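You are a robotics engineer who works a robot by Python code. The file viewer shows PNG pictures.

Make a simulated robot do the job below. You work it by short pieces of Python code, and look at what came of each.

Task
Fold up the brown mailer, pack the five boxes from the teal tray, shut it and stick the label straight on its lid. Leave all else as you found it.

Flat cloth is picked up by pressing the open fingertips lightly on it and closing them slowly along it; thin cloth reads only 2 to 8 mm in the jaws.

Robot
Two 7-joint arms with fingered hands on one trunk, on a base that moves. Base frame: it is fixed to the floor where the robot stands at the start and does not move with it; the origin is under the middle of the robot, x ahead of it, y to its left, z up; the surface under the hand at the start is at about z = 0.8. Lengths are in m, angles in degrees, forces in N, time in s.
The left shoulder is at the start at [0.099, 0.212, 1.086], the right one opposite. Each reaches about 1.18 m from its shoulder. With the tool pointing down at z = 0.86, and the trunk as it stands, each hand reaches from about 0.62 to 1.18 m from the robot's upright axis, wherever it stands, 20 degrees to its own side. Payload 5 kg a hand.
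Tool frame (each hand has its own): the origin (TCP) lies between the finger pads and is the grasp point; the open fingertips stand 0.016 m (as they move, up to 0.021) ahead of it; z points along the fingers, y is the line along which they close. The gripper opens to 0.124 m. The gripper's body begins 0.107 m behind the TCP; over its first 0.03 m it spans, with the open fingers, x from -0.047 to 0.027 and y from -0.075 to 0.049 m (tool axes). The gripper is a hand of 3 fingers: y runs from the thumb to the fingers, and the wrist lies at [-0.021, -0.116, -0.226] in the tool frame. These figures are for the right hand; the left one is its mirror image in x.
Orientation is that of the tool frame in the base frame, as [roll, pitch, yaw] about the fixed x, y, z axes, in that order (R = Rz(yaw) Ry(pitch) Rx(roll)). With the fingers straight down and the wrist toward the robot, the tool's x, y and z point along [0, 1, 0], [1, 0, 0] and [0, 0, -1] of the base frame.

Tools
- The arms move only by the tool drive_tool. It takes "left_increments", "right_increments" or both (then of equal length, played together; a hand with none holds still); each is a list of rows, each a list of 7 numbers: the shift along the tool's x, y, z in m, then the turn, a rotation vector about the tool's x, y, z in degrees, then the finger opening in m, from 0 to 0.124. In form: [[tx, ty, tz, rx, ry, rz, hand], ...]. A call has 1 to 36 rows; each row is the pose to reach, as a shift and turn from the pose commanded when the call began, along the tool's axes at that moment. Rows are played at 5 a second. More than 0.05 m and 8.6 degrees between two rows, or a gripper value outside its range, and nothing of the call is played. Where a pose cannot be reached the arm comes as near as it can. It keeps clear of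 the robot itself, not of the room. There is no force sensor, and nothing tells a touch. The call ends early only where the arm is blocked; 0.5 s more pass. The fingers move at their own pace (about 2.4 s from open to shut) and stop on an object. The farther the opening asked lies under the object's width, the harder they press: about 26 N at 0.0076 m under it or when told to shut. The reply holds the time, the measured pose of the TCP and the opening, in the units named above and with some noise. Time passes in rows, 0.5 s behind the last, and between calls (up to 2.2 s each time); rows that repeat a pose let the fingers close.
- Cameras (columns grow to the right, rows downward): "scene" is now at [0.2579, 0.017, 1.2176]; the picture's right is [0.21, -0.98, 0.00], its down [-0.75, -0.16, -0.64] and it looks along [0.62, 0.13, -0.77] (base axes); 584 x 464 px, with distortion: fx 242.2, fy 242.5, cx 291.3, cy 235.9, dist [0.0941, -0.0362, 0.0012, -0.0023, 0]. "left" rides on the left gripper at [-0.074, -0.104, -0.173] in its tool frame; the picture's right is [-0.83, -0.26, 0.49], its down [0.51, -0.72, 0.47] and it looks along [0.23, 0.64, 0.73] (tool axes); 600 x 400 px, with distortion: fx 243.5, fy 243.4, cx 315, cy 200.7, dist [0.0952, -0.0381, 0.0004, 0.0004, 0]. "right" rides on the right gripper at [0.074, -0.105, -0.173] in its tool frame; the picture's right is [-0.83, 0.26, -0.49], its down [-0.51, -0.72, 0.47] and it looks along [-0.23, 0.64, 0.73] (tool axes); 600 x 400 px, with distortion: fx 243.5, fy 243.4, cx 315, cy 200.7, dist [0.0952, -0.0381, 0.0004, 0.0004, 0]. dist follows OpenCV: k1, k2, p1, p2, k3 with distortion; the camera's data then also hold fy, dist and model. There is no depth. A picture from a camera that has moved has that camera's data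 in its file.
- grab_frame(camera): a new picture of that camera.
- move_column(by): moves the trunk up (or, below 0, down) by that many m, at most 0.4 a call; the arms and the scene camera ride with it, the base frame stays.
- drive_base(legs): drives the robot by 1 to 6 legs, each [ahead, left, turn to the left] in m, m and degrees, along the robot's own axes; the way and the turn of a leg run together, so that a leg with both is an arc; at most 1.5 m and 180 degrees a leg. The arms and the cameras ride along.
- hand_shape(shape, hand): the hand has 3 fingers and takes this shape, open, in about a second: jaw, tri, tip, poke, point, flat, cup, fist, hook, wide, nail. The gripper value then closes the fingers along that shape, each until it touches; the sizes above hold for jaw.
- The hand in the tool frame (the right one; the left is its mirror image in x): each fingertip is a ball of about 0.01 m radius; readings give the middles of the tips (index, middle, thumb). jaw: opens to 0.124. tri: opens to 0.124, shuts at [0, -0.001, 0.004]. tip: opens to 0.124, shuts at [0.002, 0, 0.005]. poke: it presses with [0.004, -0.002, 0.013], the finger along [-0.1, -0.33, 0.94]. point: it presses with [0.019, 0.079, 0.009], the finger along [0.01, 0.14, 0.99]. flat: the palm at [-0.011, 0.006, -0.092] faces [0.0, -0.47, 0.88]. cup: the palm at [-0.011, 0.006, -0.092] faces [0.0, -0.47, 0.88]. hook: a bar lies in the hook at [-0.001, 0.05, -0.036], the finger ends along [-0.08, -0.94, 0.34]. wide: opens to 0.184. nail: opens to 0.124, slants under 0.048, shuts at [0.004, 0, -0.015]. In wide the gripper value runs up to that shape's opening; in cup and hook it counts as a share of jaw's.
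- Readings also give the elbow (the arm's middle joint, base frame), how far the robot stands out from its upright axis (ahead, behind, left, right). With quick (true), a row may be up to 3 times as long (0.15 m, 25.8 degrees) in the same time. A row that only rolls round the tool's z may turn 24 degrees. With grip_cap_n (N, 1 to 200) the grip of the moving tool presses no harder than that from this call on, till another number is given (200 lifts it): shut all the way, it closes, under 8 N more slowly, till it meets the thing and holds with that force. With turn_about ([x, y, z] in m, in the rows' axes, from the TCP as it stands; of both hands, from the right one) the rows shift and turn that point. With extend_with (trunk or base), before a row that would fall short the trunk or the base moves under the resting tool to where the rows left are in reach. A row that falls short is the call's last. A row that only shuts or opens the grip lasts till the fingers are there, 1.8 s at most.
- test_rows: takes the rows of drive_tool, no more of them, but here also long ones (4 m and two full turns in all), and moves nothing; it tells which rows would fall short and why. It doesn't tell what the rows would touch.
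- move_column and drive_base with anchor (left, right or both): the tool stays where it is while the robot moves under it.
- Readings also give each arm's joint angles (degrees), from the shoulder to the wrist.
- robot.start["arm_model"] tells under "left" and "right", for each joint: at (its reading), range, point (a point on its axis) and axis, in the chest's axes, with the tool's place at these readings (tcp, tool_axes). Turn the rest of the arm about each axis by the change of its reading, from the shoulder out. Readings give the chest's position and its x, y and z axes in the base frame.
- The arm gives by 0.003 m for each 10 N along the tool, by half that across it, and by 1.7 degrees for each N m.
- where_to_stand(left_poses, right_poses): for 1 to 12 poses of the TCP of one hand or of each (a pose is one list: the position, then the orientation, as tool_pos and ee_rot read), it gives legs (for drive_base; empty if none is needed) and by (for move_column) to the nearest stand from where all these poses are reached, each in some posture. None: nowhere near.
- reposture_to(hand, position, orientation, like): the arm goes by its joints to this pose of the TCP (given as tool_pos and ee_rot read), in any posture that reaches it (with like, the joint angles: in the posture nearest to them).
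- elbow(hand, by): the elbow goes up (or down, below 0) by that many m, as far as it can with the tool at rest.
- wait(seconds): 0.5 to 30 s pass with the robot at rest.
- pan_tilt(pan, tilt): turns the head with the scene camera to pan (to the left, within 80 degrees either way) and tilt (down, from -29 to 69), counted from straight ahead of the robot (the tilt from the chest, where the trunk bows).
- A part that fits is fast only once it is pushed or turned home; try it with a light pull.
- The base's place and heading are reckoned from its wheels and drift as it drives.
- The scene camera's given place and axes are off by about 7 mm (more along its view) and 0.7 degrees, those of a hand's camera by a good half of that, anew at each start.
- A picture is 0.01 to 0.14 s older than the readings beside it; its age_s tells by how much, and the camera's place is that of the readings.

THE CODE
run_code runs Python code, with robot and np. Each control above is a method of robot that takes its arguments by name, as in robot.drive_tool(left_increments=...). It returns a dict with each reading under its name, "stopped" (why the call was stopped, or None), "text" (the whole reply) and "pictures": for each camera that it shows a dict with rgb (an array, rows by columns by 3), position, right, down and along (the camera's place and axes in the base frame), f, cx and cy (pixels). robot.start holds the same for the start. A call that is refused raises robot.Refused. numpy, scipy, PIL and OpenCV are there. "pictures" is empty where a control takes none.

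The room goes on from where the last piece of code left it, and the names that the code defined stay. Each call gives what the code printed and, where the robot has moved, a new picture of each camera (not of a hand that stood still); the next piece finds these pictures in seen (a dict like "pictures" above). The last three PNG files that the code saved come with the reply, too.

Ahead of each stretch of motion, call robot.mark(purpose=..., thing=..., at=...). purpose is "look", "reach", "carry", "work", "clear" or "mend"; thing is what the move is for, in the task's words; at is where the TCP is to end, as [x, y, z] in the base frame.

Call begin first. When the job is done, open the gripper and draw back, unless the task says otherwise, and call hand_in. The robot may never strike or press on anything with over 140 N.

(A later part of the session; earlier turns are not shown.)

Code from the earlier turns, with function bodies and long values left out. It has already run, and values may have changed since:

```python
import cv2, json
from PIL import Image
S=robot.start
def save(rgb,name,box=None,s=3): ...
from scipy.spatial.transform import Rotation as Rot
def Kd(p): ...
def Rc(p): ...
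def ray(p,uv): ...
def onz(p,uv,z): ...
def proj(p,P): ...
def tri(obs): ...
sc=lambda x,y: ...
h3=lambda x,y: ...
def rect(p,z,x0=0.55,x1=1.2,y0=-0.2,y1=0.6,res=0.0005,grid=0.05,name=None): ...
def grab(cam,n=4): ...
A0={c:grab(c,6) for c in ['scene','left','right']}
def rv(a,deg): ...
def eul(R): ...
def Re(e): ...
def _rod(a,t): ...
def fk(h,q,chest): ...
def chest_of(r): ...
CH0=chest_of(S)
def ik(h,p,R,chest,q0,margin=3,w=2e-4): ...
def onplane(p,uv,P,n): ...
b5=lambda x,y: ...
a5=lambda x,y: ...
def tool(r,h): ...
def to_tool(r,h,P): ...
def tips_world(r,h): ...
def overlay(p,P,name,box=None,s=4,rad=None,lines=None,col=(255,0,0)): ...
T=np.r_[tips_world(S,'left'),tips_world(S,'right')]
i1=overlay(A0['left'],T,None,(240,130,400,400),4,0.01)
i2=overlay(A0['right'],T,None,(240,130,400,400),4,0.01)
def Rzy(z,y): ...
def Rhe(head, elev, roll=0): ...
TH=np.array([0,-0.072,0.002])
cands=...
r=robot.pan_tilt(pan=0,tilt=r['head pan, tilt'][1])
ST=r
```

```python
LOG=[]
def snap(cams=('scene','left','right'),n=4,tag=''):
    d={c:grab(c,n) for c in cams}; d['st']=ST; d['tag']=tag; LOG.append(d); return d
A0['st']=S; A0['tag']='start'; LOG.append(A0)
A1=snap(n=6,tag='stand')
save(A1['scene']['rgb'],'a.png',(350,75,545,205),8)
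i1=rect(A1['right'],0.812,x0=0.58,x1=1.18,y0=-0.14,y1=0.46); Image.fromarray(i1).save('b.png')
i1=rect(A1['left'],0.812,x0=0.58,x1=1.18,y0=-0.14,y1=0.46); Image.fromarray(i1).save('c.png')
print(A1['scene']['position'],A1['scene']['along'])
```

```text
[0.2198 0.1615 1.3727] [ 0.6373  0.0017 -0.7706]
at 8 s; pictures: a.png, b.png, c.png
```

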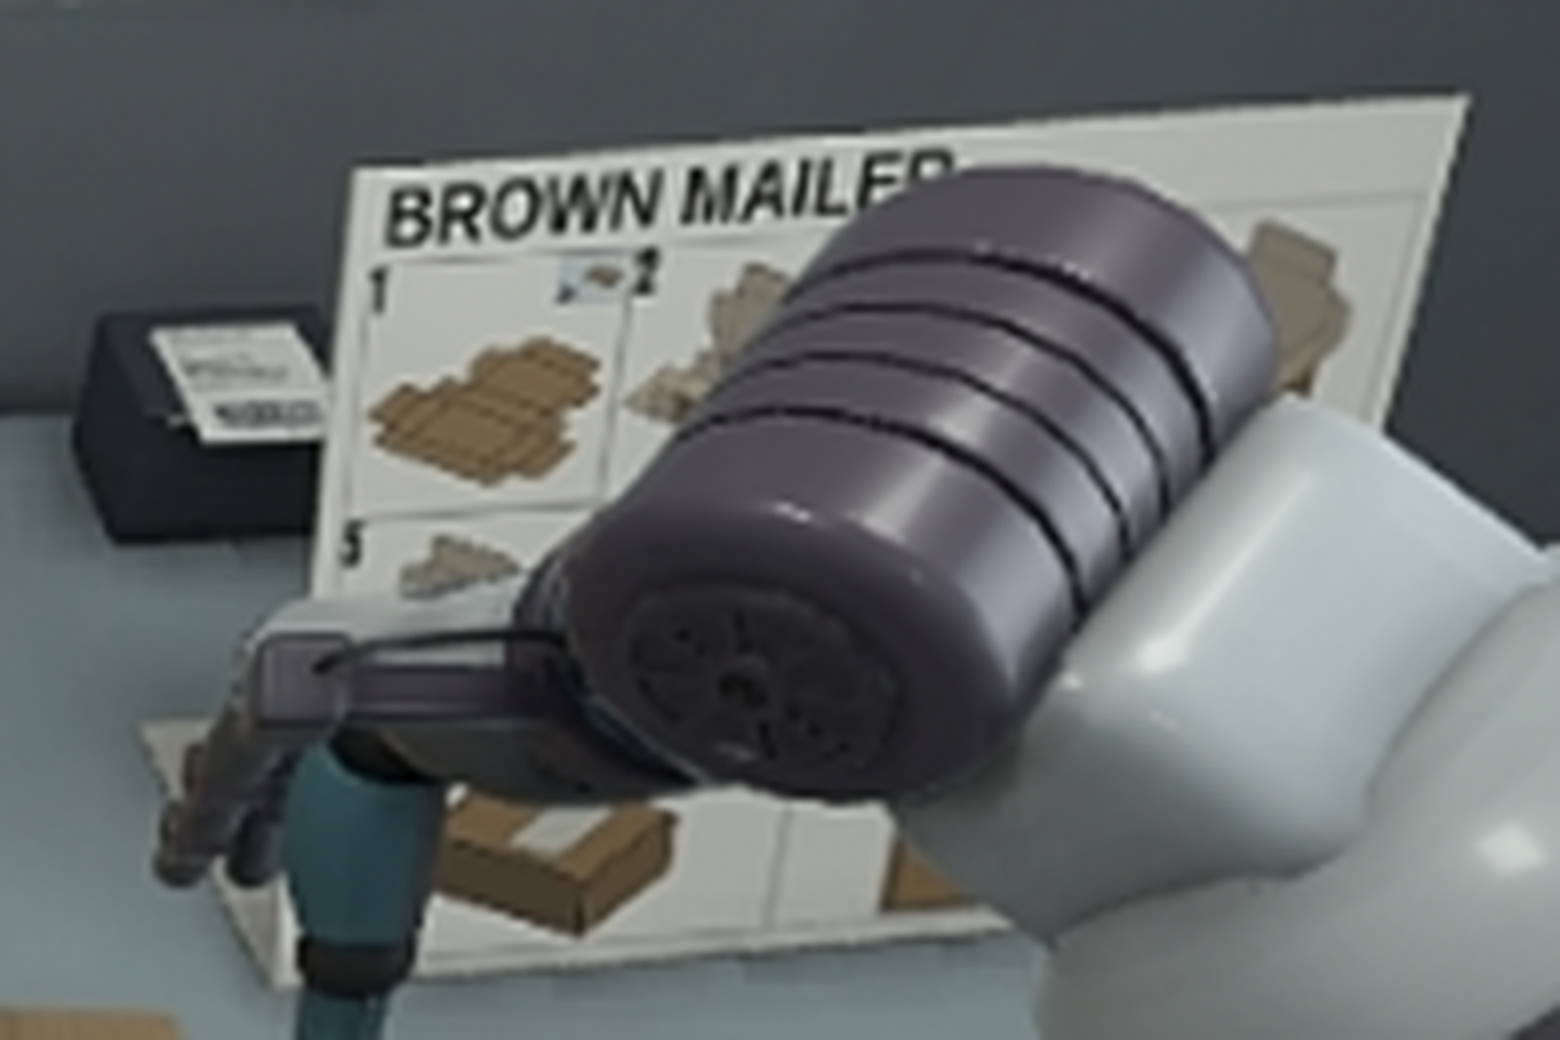

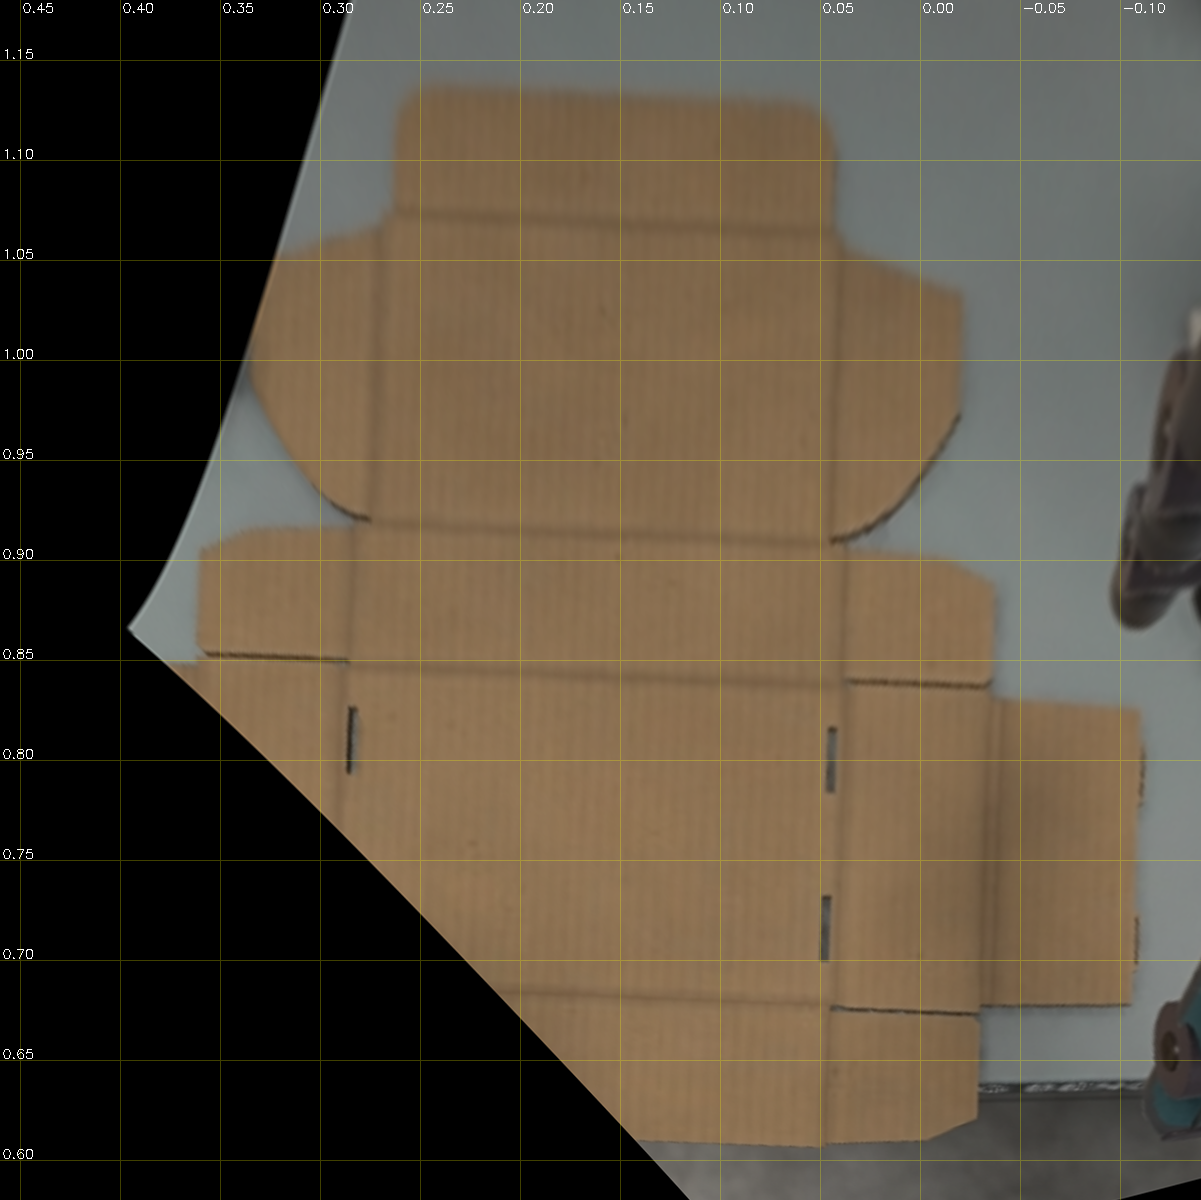

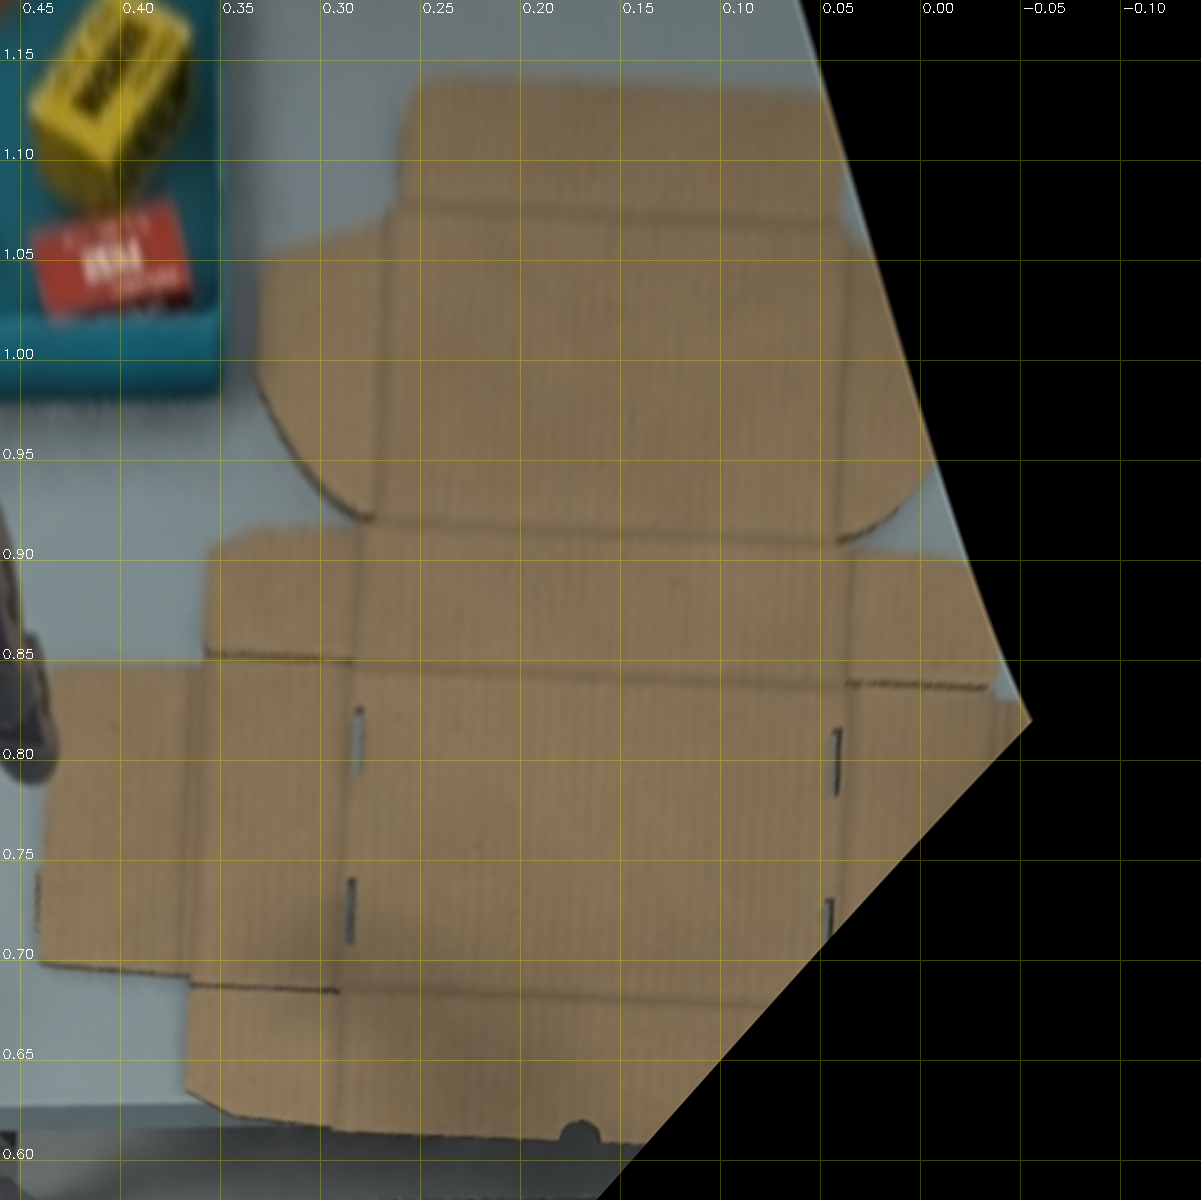

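```python
def T_(R=np.eye(3),t=(0,0,0)):
    M=np.eye(4); M[:3,:3]=R; M[:3,3]=t; return M
def hinge(pt,ax,deg):
    R=rv(ax,deg) if deg else np.eye(3); pt=np.asarray(pt,float); return T_(R,pt-R@pt)
def ap(M,P): return np.asarray(P,float)@M[:3,:3].T+M[:3,3]
BOX=dict(x=0.7615,y=0.165,z=0.812,yaw=-2.1)
ANG={k:0. for k in ['F','B','lid','tuck','eFL','eFR','eBL','eBR','oL','oR','sL','sR','iL','iR','dL','dR']}
W2,L2,HH=0.080,0.1255,0.0715
def boxT(b=None):
    b=b or BOX; return T_(rv([0,0,1],b['yaw']+1e-9)@rv([0,1,0],b.get('pitch',0)+1e-9)@rv([1,0,0],b.get('roll',0)+1e-9),(b['x'],b['y'],b['z']))
def B2W(P,b=None): return ap(boxT(b),P)
def W2B(P,b=None): return ap(np.linalg.inv(boxT(b)),P)
def panels(a=None,b=None):
    a={**ANG,**(a or {})}; M0=boxT(b); out={}
    P=lambda L:np.array([[u,v,0] for u,v in L])
    out['floor']=(M0,P([(-W2,-L2),(W2,-L2),(W2,L2),(-W2,L2)]))
    uF=W2+HH; uL=uF+0.156; uT=uL+0.065; ve=0.1235
    MF=M0@hinge([-W2,0,0],[0,1,0],a['F']); MB=M0@hinge([W2,0,0],[0,-1,0],a['B'])
    out['F']=(MF,P([(-W2,-ve),(-uF,-ve),(-uF,ve),(-W2,ve)]))
    out['B']=(MB,P([(W2,-ve),(uF,-ve),(uF,ve),(W2,ve)]))
    ML=MB@hinge([uF,0,0],[0,-1,0],a['lid']); out['lid']=(ML,P([(uF,-.116),(uL,-.116),(uL,.116),(uF,.116)]))
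    out['tuck']=(ML@hinge([uL,0,0],[0,-1,0],a['tuck']),P([(uL,-.111),(uT-.015,-.111),(uT-.004,-.106),(uT,-.095),(uT,.095),(uT-.004,.106),(uT-.015,.111),(uL,.111)]))
    for s,n in [(1,'L'),(-1,'R')]:
        for M,t,m in [(MF,-1,'F'),(MB,1,'B')]:
            out['e'+m+n]=(M@hinge([0,s*ve,0],[s,0,0],a['e'+m+n]),P([(t*(W2+.002),s*ve),(t*(W2+.002),s*.198),(t*(W2+.055),s*.198),(t*(W2+.069),s*.174),(t*(W2+.070),s*ve)]))
        Mo=M0@hinge([0,s*L2,0],[s,0,0],a['o'+n]); out['o'+n]=(Mo,P([(-.081,s*L2),(-.081,s*.1965),(.081,s*.1965),(.081,s*L2)]))
        Ms=Mo@hinge([0,s*.1965,0],[s,0,0],a['s'+n]); out['s'+n]=(Ms,P([(-.077,s*.1965),(-.077,s*.2035),(.077,s*.2035),(.077,s*.1965)]))
        Mi=Ms@hinge([0,s*.2035,0],[s,0,0],a['i'+n]); out['i'+n]=(Mi,P([(-.077,s*.2035),(-.074,s*.273),(-.058,s*.273),(-.057,s*.275),(-.028,s*.275),(-.027,s*.273),(.027,s*.273),(.028,s*.275),(.057,s*.275),(.058,s*.273),(.074,s*.273),(.077,s*.2035)]))
        out['d'+n]=(ML@hinge([0,s*.116,0],[s,0,0],a['d'+n]),P([(uF+.002,s*.116),(uF+.008,s*.132),(uF+.02,s*.147),(uF+.04,s*.162),(uF+.068,s*.177),(uF+.129,s*.177),(uF+.149,s*.116)]))
        for t in (1,-1): out['slot%s%d'%(n,t)]=(M0,P([(t*.026,s*.117),(t*.059,s*.117),(t*.059,s*.122),(t*.026,s*.122)]))
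    return out
def wire(a=None,b=None,only=None):
    return [ap(M,np.r_[P,P[:1]]) for k,(M,P) in panels(a,b).items() if only is None or k in only]
overlay(A1['right'],None,'a.png',(0,0,340,340),4,lines=wire())
overlay(A1['left'],None,'b.png',(280,0,600,270),4,lines=wire())
overlay(A1['scene'],np.r_[tips_world(ST,'left'),tips_world(ST,'right')],'c.png',(150,135,410,265),6,0.01,lines=wire())
```

```text
at 8 s; pictures: a.png, b.png, c.png
```

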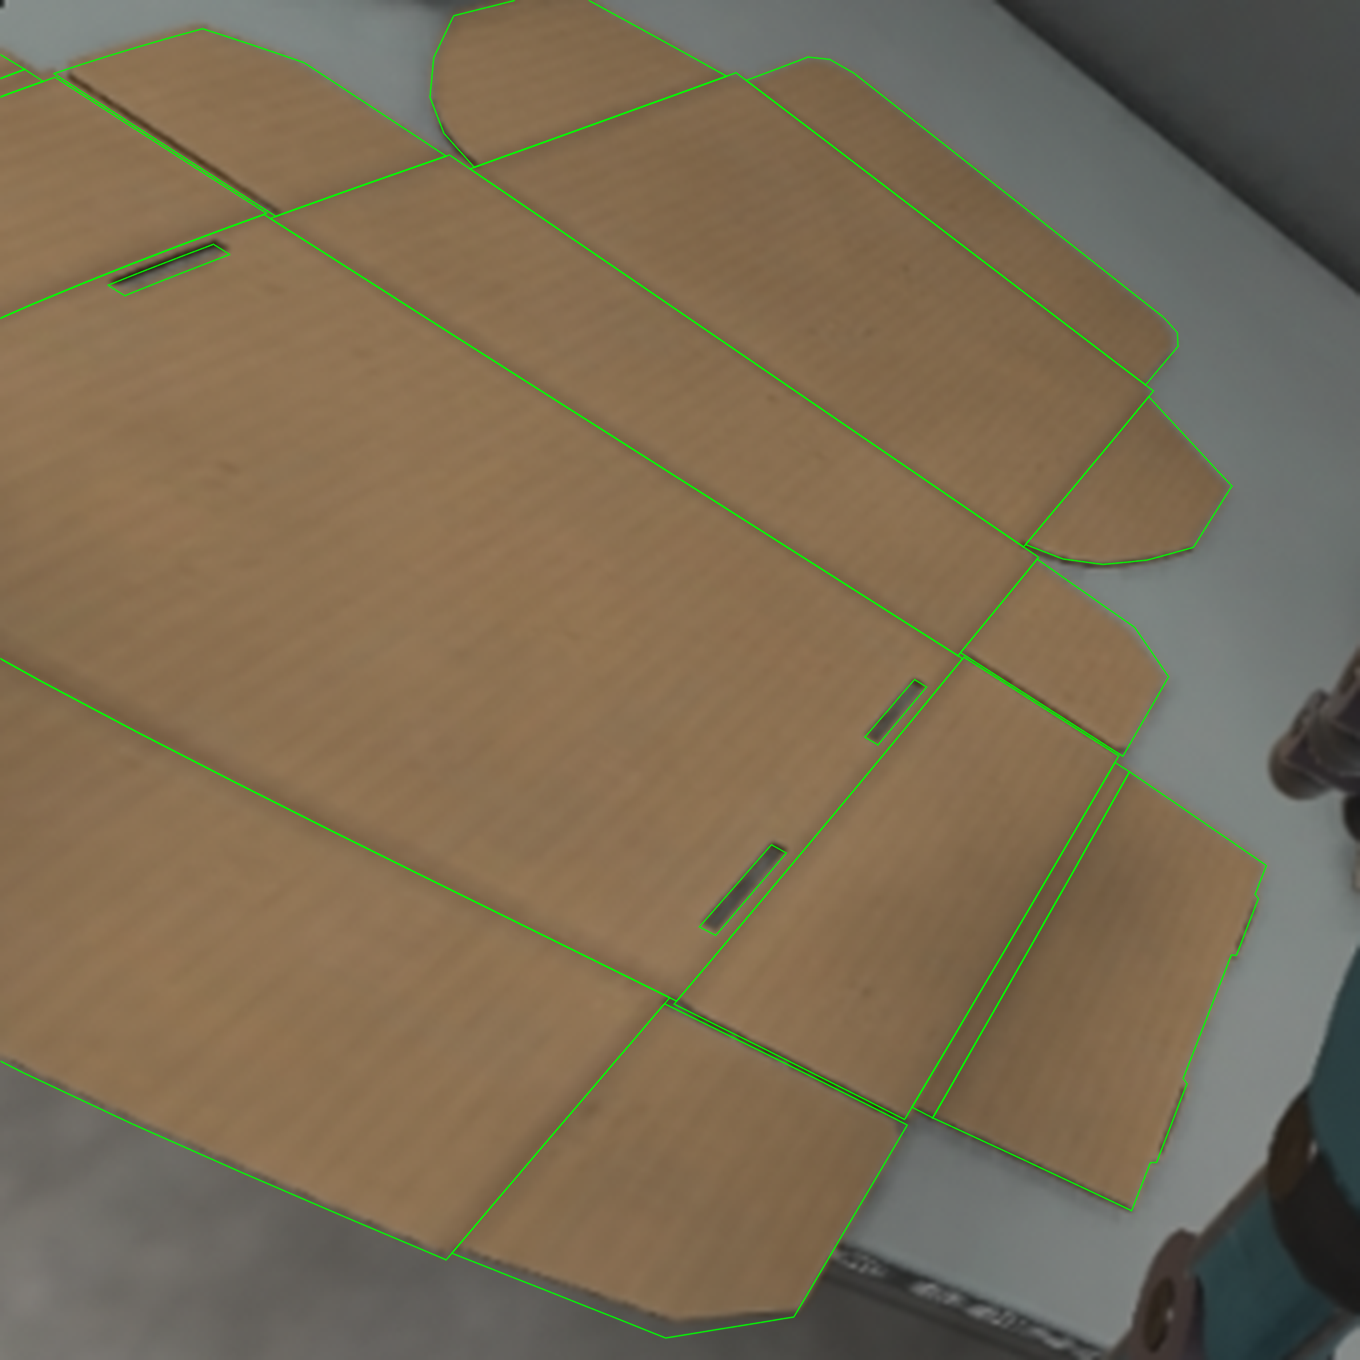

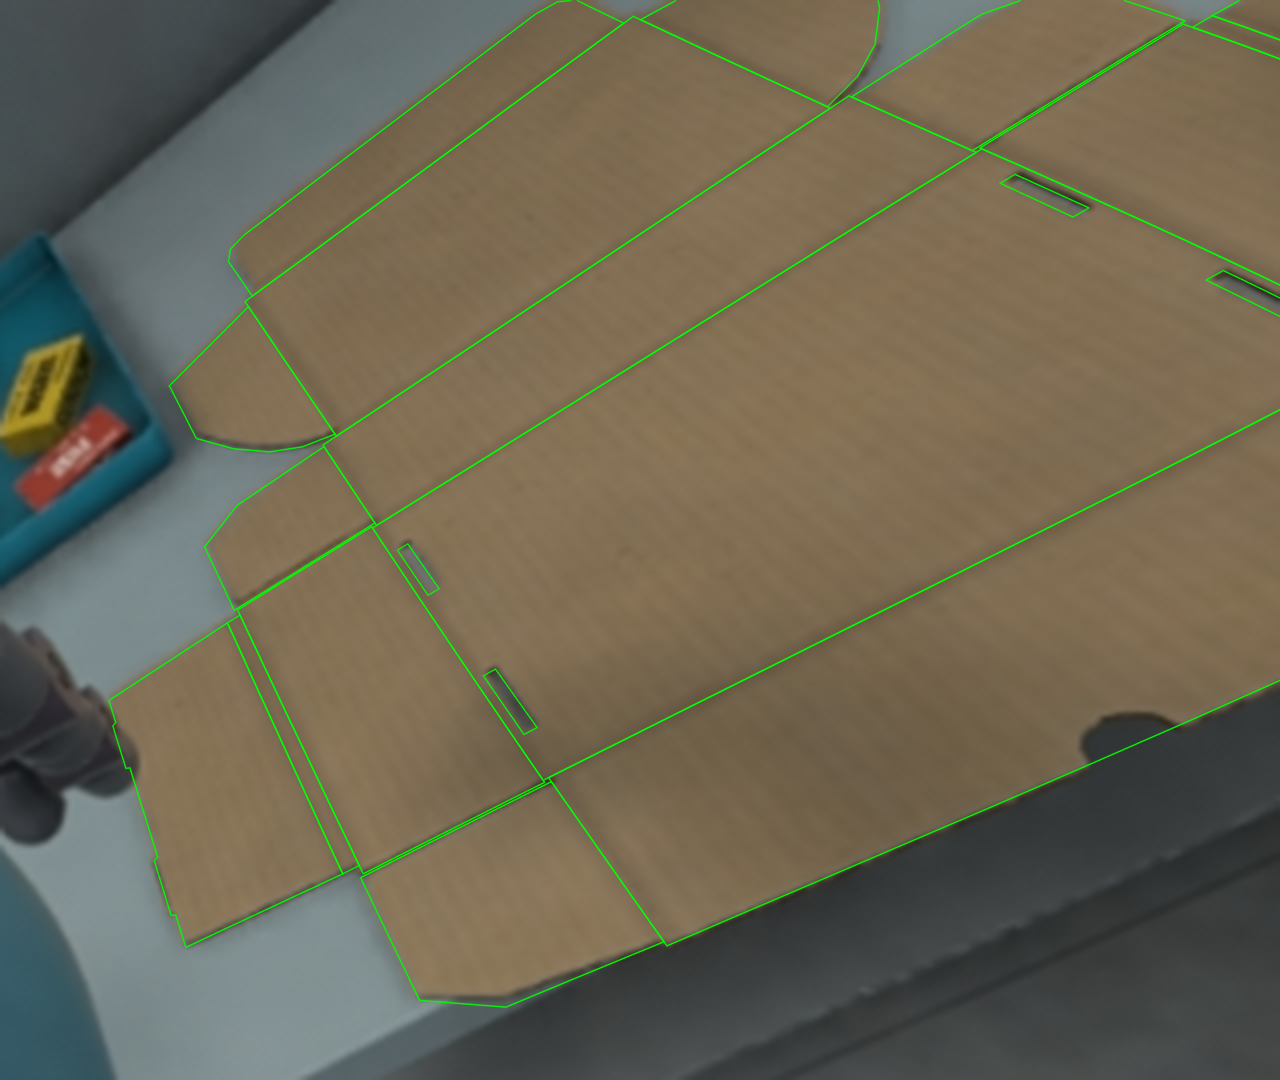

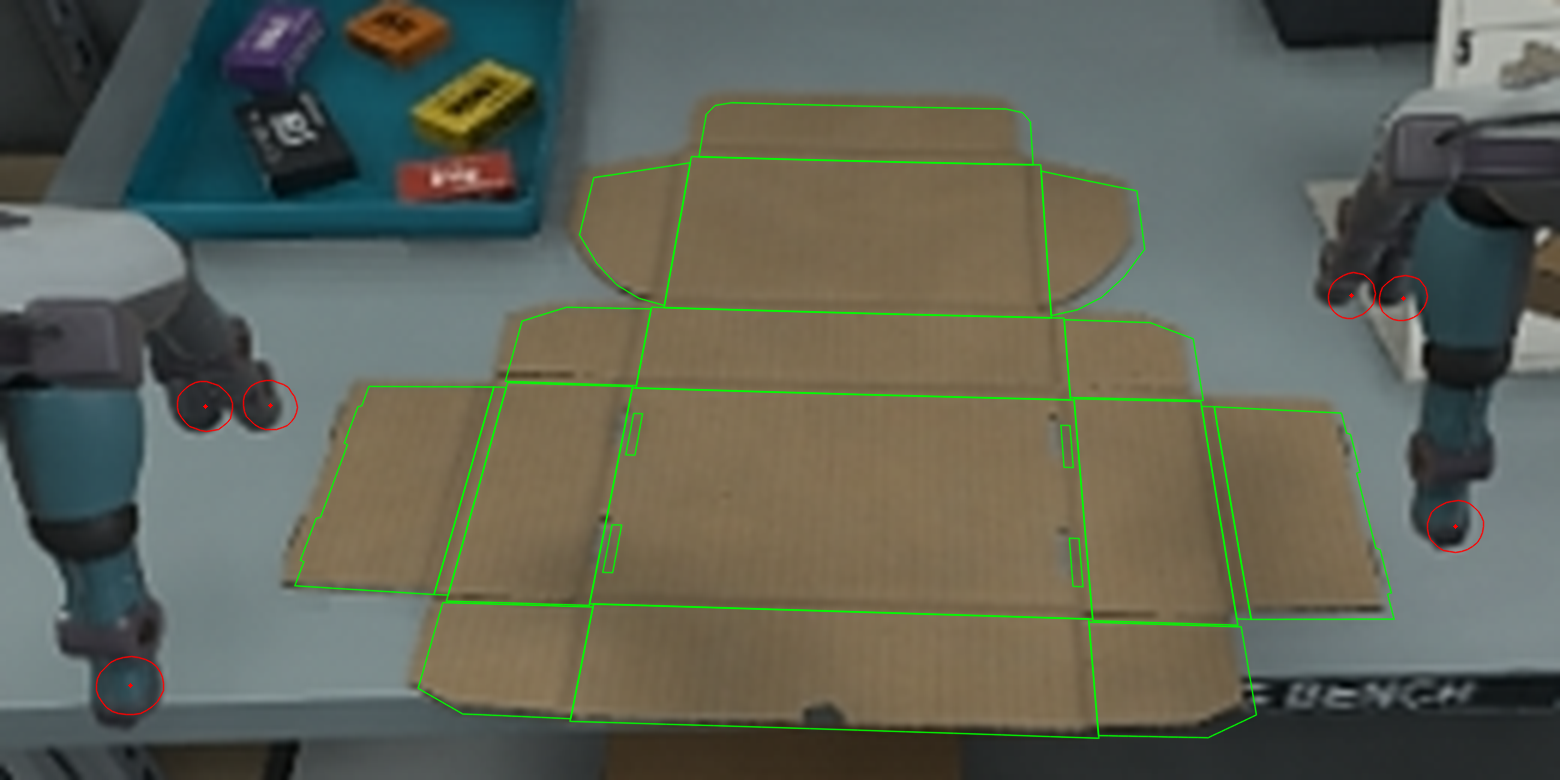

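```python
from scipy.interpolate import PchipInterpolator, CubicSpline
from scipy.spatial.transform import RotationSpline
CAMT={'left':(np.array([-0.074,-0.104,-0.173]),),'right':(np.array([0.074,-0.105,-0.173]),)}
CMD={h:[*tool(ST,h),0.124] for h in ['left','right']}
CMD['left'][0]=np.array([0.5974,0.4096,0.9638]); CMD['right'][0]=np.array([0.6851,-0.0739,0.9515])
def plan(h,keys,off=None,start=None):
    """keys: (nrows, point, R, opening); point = world place of tool-frame offset off. smooth (pchip) in time"""
    off=np.zeros(3) if off is None else np.asarray(off,float)
    p0,R0,w0=start or CMD[h]
    t=[0];Ps=[p0+R0@off];Rs=[R0];Ws=[w0]
    for n,p,R,w in keys:
        t.append(t[-1]+n); Ps.append(Ps[-1] if p is None else np.asarray(p,float)); Rs.append(Rs[-1] if R is None else R); Ws.append(Ws[-1] if w is None else w)
    Q=[Rot.from_matrix(R).as_quat() for R in Rs]
    for i in range(1,len(Q)):
        if Q[i]@Q[i-1]<0: Q[i]=-Q[i]
    Y=np.c_[np.array(Ps),np.array(Q),Ws]
    tt=np.arange(1,t[-1]+1)
    Z=PchipInterpolator(t,Y)(tt) if len(t)>2 else None
    if Z is None:
        s=tt/t[-1]; s=0.5*s+0.5*(3*s*s-2*s**3); Z=Y[0]+s[:,None]*(Y[1]-Y[0])
    out=[]
    for z in Z:
        R=Rot.from_quat(z[3:7]).as_matrix(); out.append([z[:3]-R@off,R,float(z[7])])
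    return out
def rows_of(h,poses,start=None):
    p0,R0,_=start or CMD[h]
    return [[*map(float,np.round((p-p0)@R0,5)),*map(float,np.round(Rot.from_matrix(R0.T@R).as_rotvec(degrees=True),3)),float(round(w,4))] for p,R,w in poses]
def steps(h,poses):
    L=[CMD[h]]+list(poses)
    return max(np.linalg.norm(a[0]-b[0]) for a,b in zip(L,L[1:])),max(np.degrees(Rot.from_matrix(a[1].T@b[1]).magnitude()) for a,b in zip(L,L[1:]))
def pad(l,r):
    if l and r:
        n=max(len(l),len(r)); l=l+[l[-1]]*(n-len(l)); r=r+[r[-1]]*(n-len(r))
    return l,r
def test(left=None,right=None):
    left,right=pad(left,right); kw={}
    for h,P in (('left',left),('right',right)):
        if P: kw[h+'_increments']=rows_of(h,P[:36]); print(h,len(P),'rows, max step',np.round(steps(h,P),3))
    print(robot.test_rows(**kw)['text'])
def report(r):
    for h in ('left','right'):
        p,R=tool(r,h); print(h,'pos',p,'err mm',np.round((p-CMD[h][0])*1e3,1),'rot err',np.round(Rot.from_matrix(R@CMD[h][1].T).as_rotvec(degrees=True),1),'w',r[h+'_width'],r[h+'_shape'],'q',np.round(r[h+'_joint angles']),'elb',np.round(r[h+'_elbow'],2))
    print('t',r['time_s'],'stopped',r['stopped'])
    extra=[l for l in r['text'].split('\n') if not any(l.startswith(k) for k in ('time_s','left_','right_','trunk','robot x','stands','chest','head'))]
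    if extra: print(extra)
def go(left=None,right=None,**kw):
    global ST
    left,right=pad(left,right); n=len(left or right)
    for h,P in (('left',left),('right',right)):
        if P:
            s=steps(h,P); assert s[0]<=0.05 and (s[1]<=8.6 or kw.get('_roll')),(h,s)
    kw.pop('_roll',None)
    for i in range(0,n,36):
        a=dict(kw)
        for h,P in (('left',left),('right',right)):
            if P: a[h+'_increments']=rows_of(h,P[i:i+36])
        r=robot.drive_tool(**a); ST=r
        for h,P in (('left',left),('right',right)):
            if P: CMD[h]=list(P[i:i+36][-1])
        if r['stopped']: break
    report(r); return r
def Rb(R): return boxT()[:3,:3]@R
RH=Rb(rv([0,1,0],-2.5)@Rhe(90,90)); RF=Rb(Rhe(0,35))
pr=plan('right',[(14,B2W([0,-0.058,0.05]),RH,0.08),(4,B2W([0,-0.055,0.023]),RH,0.08)])
pl=plan('left',[(14,B2W([-0.185,0.068,-0.005]),RF,0.124),(4,B2W([-0.168,0.065,-0.019]),RF,0.124)],off=TH)
test(pl,pr)
ps=[robot.grab_frame(camera='left')['pictures']['left']['position'] for i in range(3)]; print(ps)
```

```text
left 18 rows, max step [0.022 6.644]
right 18 rows, max step [ 0.025 10.221]
every row is in reach
left fingertips at the last pose, as now bent (base frame): [[0.679, 0.224, 0.909], [0.681, 0.249, 0.909], [0.596, 0.236, 0.793]]
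right fingertips at the last pose, as now bent (base frame): [[0.753, 0.182, 0.831], [0.778, 0.182, 0.831], [0.756, 0.039, 0.833]]
[array([0.492 , 0.3345, 1.1362]), array([0.492 , 0.3345, 1.1362]), array([0.492 , 0.3345, 1.1362])]
at 8 s; pictures: scene
```

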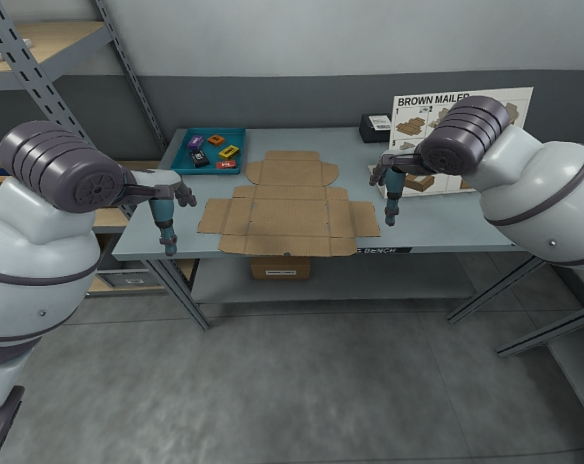

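```python
pr=plan('right',[(18,B2W([0,-0.058,0.05]),RH,0.08),(4,B2W([0,-0.055,0.023]),RH,0.08)])
pl=plan('left',[(18,B2W([-0.185,0.068,-0.005]),RF,0.124),(4,B2W([-0.168,0.065,-0.019]),RF,0.124)],off=TH)
robot.mark(purpose='reach',thing='brown mailer',at=list(map(float,pl[-1][0])))
r=go(pl,pr); print(r['right_fingertips'],W2B(tips_world(r,'right')))
A2=snap(tag='pre-front')
def show(A,a=None,b=None,s=2,scb=(150,110,430,290),ss=5,tips=True):
    T=np.r_[tips_world(A['st'],'left'),tips_world(A['st'],'right')] if tips else None
    w=wire(a,b) if a is not False else None
    overlay(A['scene'],T,'a.png',scb,ss,0.01,lines=w)
    if 'left' in A: overlay(A['left'],T,'b.png',None,s,0.01,lines=w)
    if 'right' in A: overlay(A['right'],T,'c.png',None,s,0.01,lines=w)
show(A2)
```

```text
left pos [0.6342 0.2349 0.8543] err mm [-1.4  0.2  1.2] rot err [-0.1  0.4  0.1] w 0.1236 jaw q [ 20.  20. -29. 127. -53. -39.  60.] elb [0.04 0.51 0.78]
right pos [0.7601 0.1106 0.8348] err mm [ 0.6  0.6 -0.2] rot err [ 0.1 -0.   0. ] w 0.0808 jaw q [ 81.  32. -53.  88.  83. -74. -48.] elb [ 0.42 -0.28  0.99]
t 12.8 stopped None
["left joints allow a turn about the tool's z of: [300.0, -30.0]", "right joints allow a turn about the tool's z of: [130.0, -140.0]"]
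[[0.0078, 0.0502, 0.0053], [-0.0152, 0.0501, 0.0051], [0.0004, -0.0507, 0.0038]] [[-0.007  -0.0042  0.0173]
 [ 0.016  -0.0043  0.0185]
 [ 0.0004 -0.1051  0.0189]]
at 13 s; pictures: scene, right, left, a.png, b.png, c.png
```

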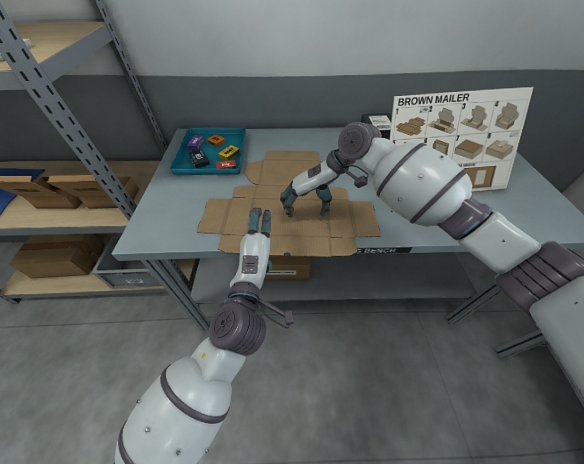

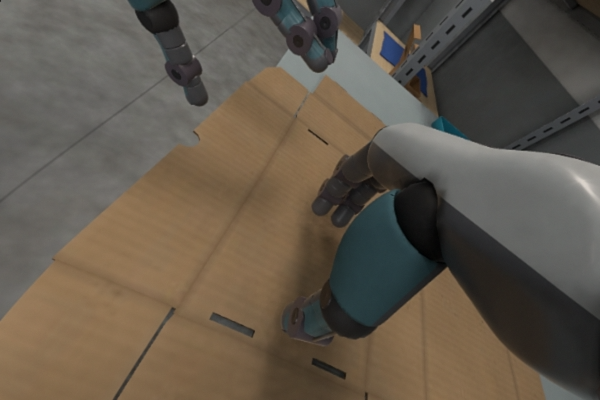

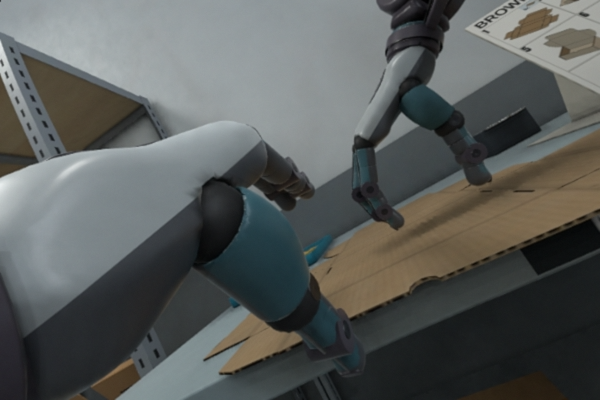

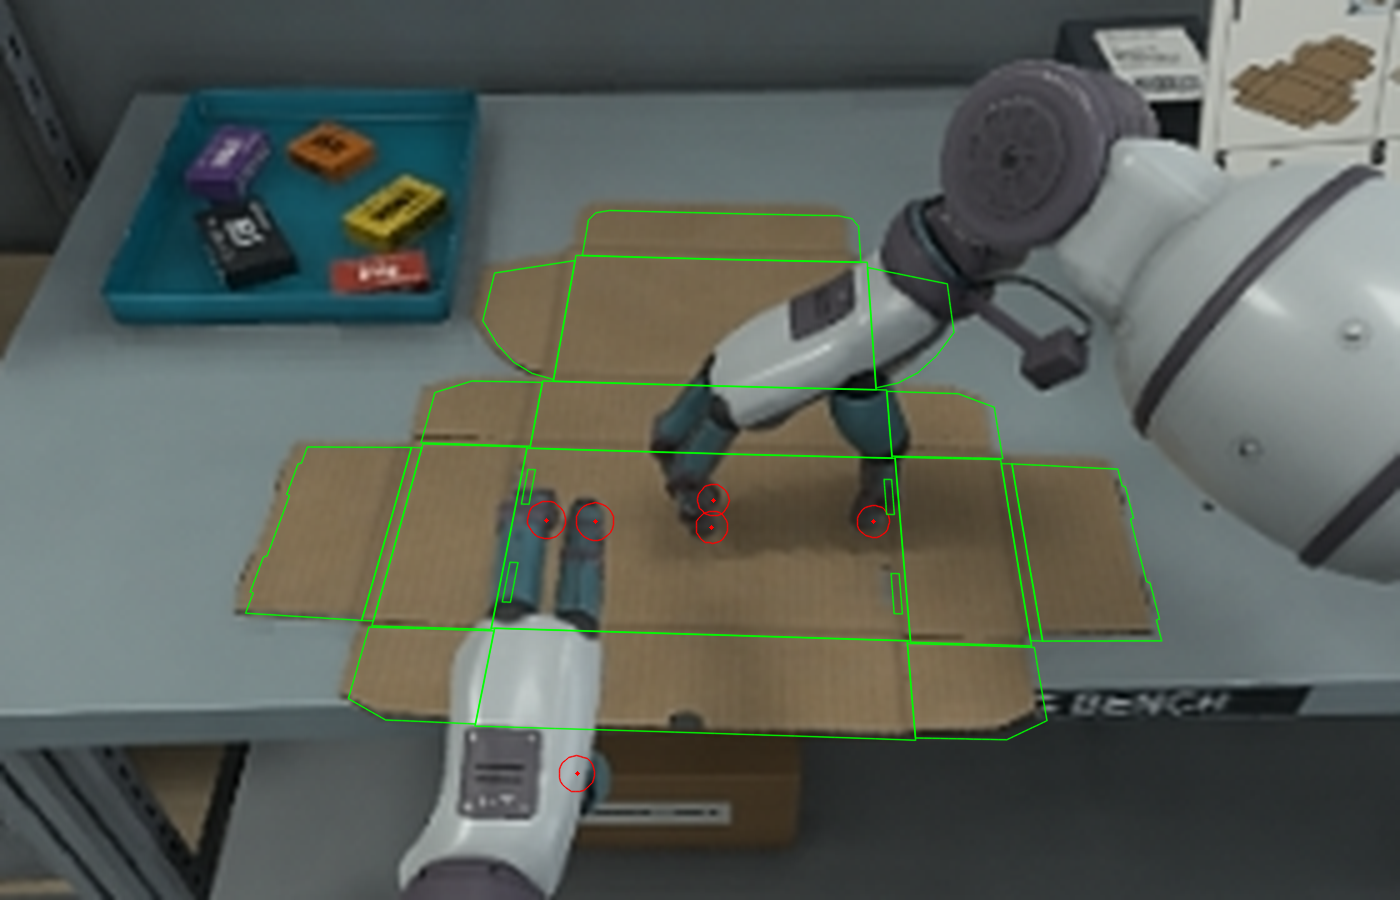

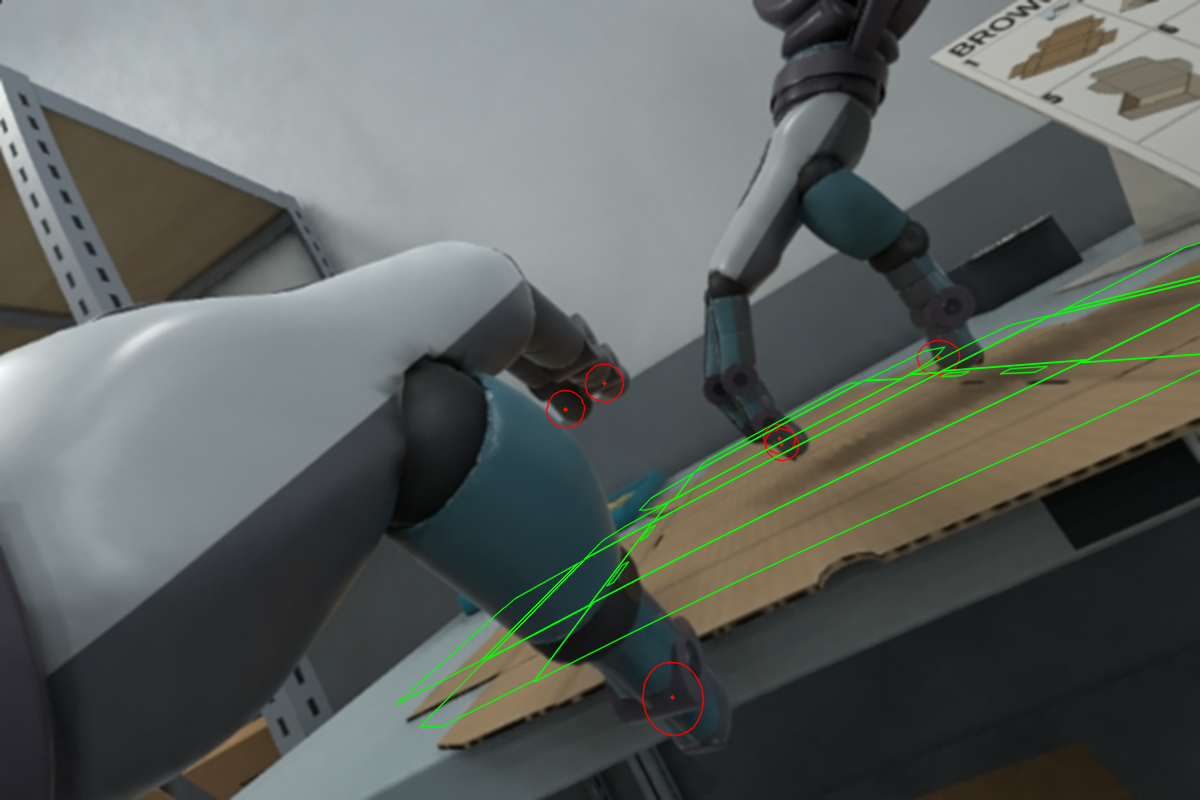

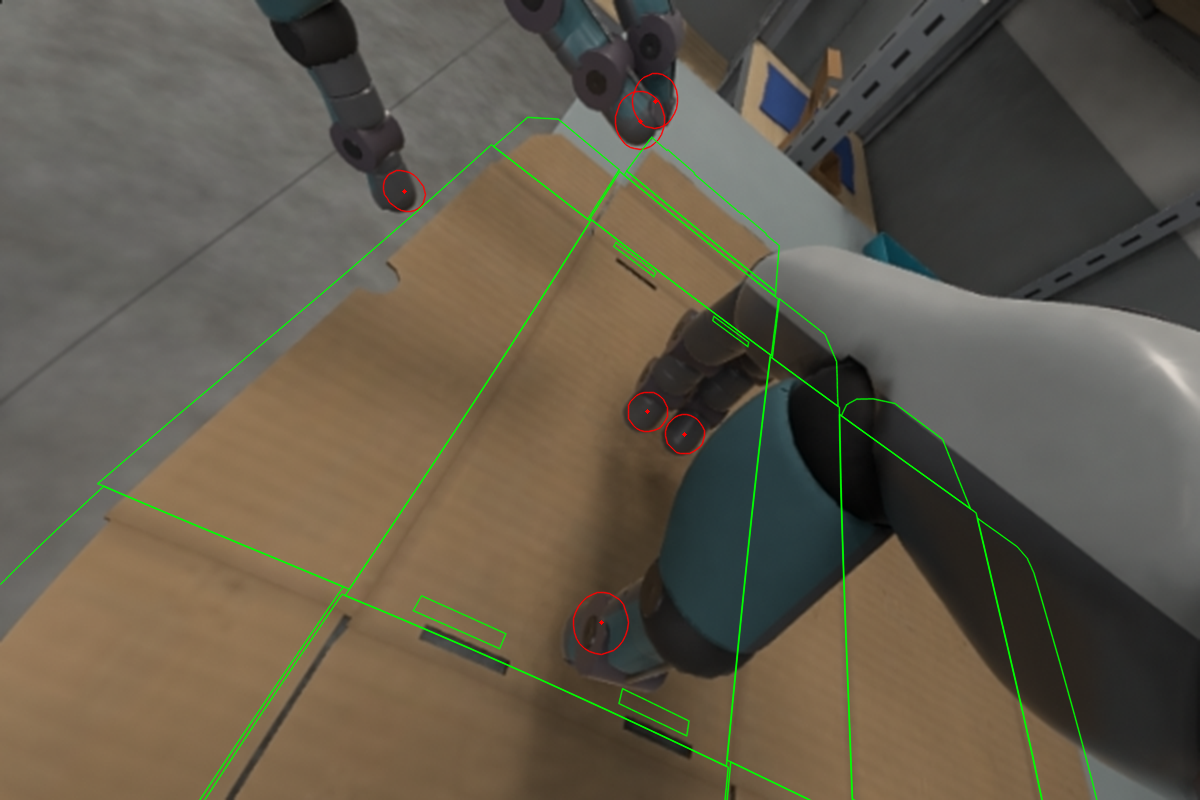

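```python
save(A2['right']['rgb'],'a.png',(30,20,390,400),4)
save(A2['left']['rgb'],'b.png',(190,130,600,400),4)
save(A2['scene']['rgb'],'c.png',(385,80,545,200),10)
```

```text
at 13 s; pictures: a.png, b.png, c.png
```

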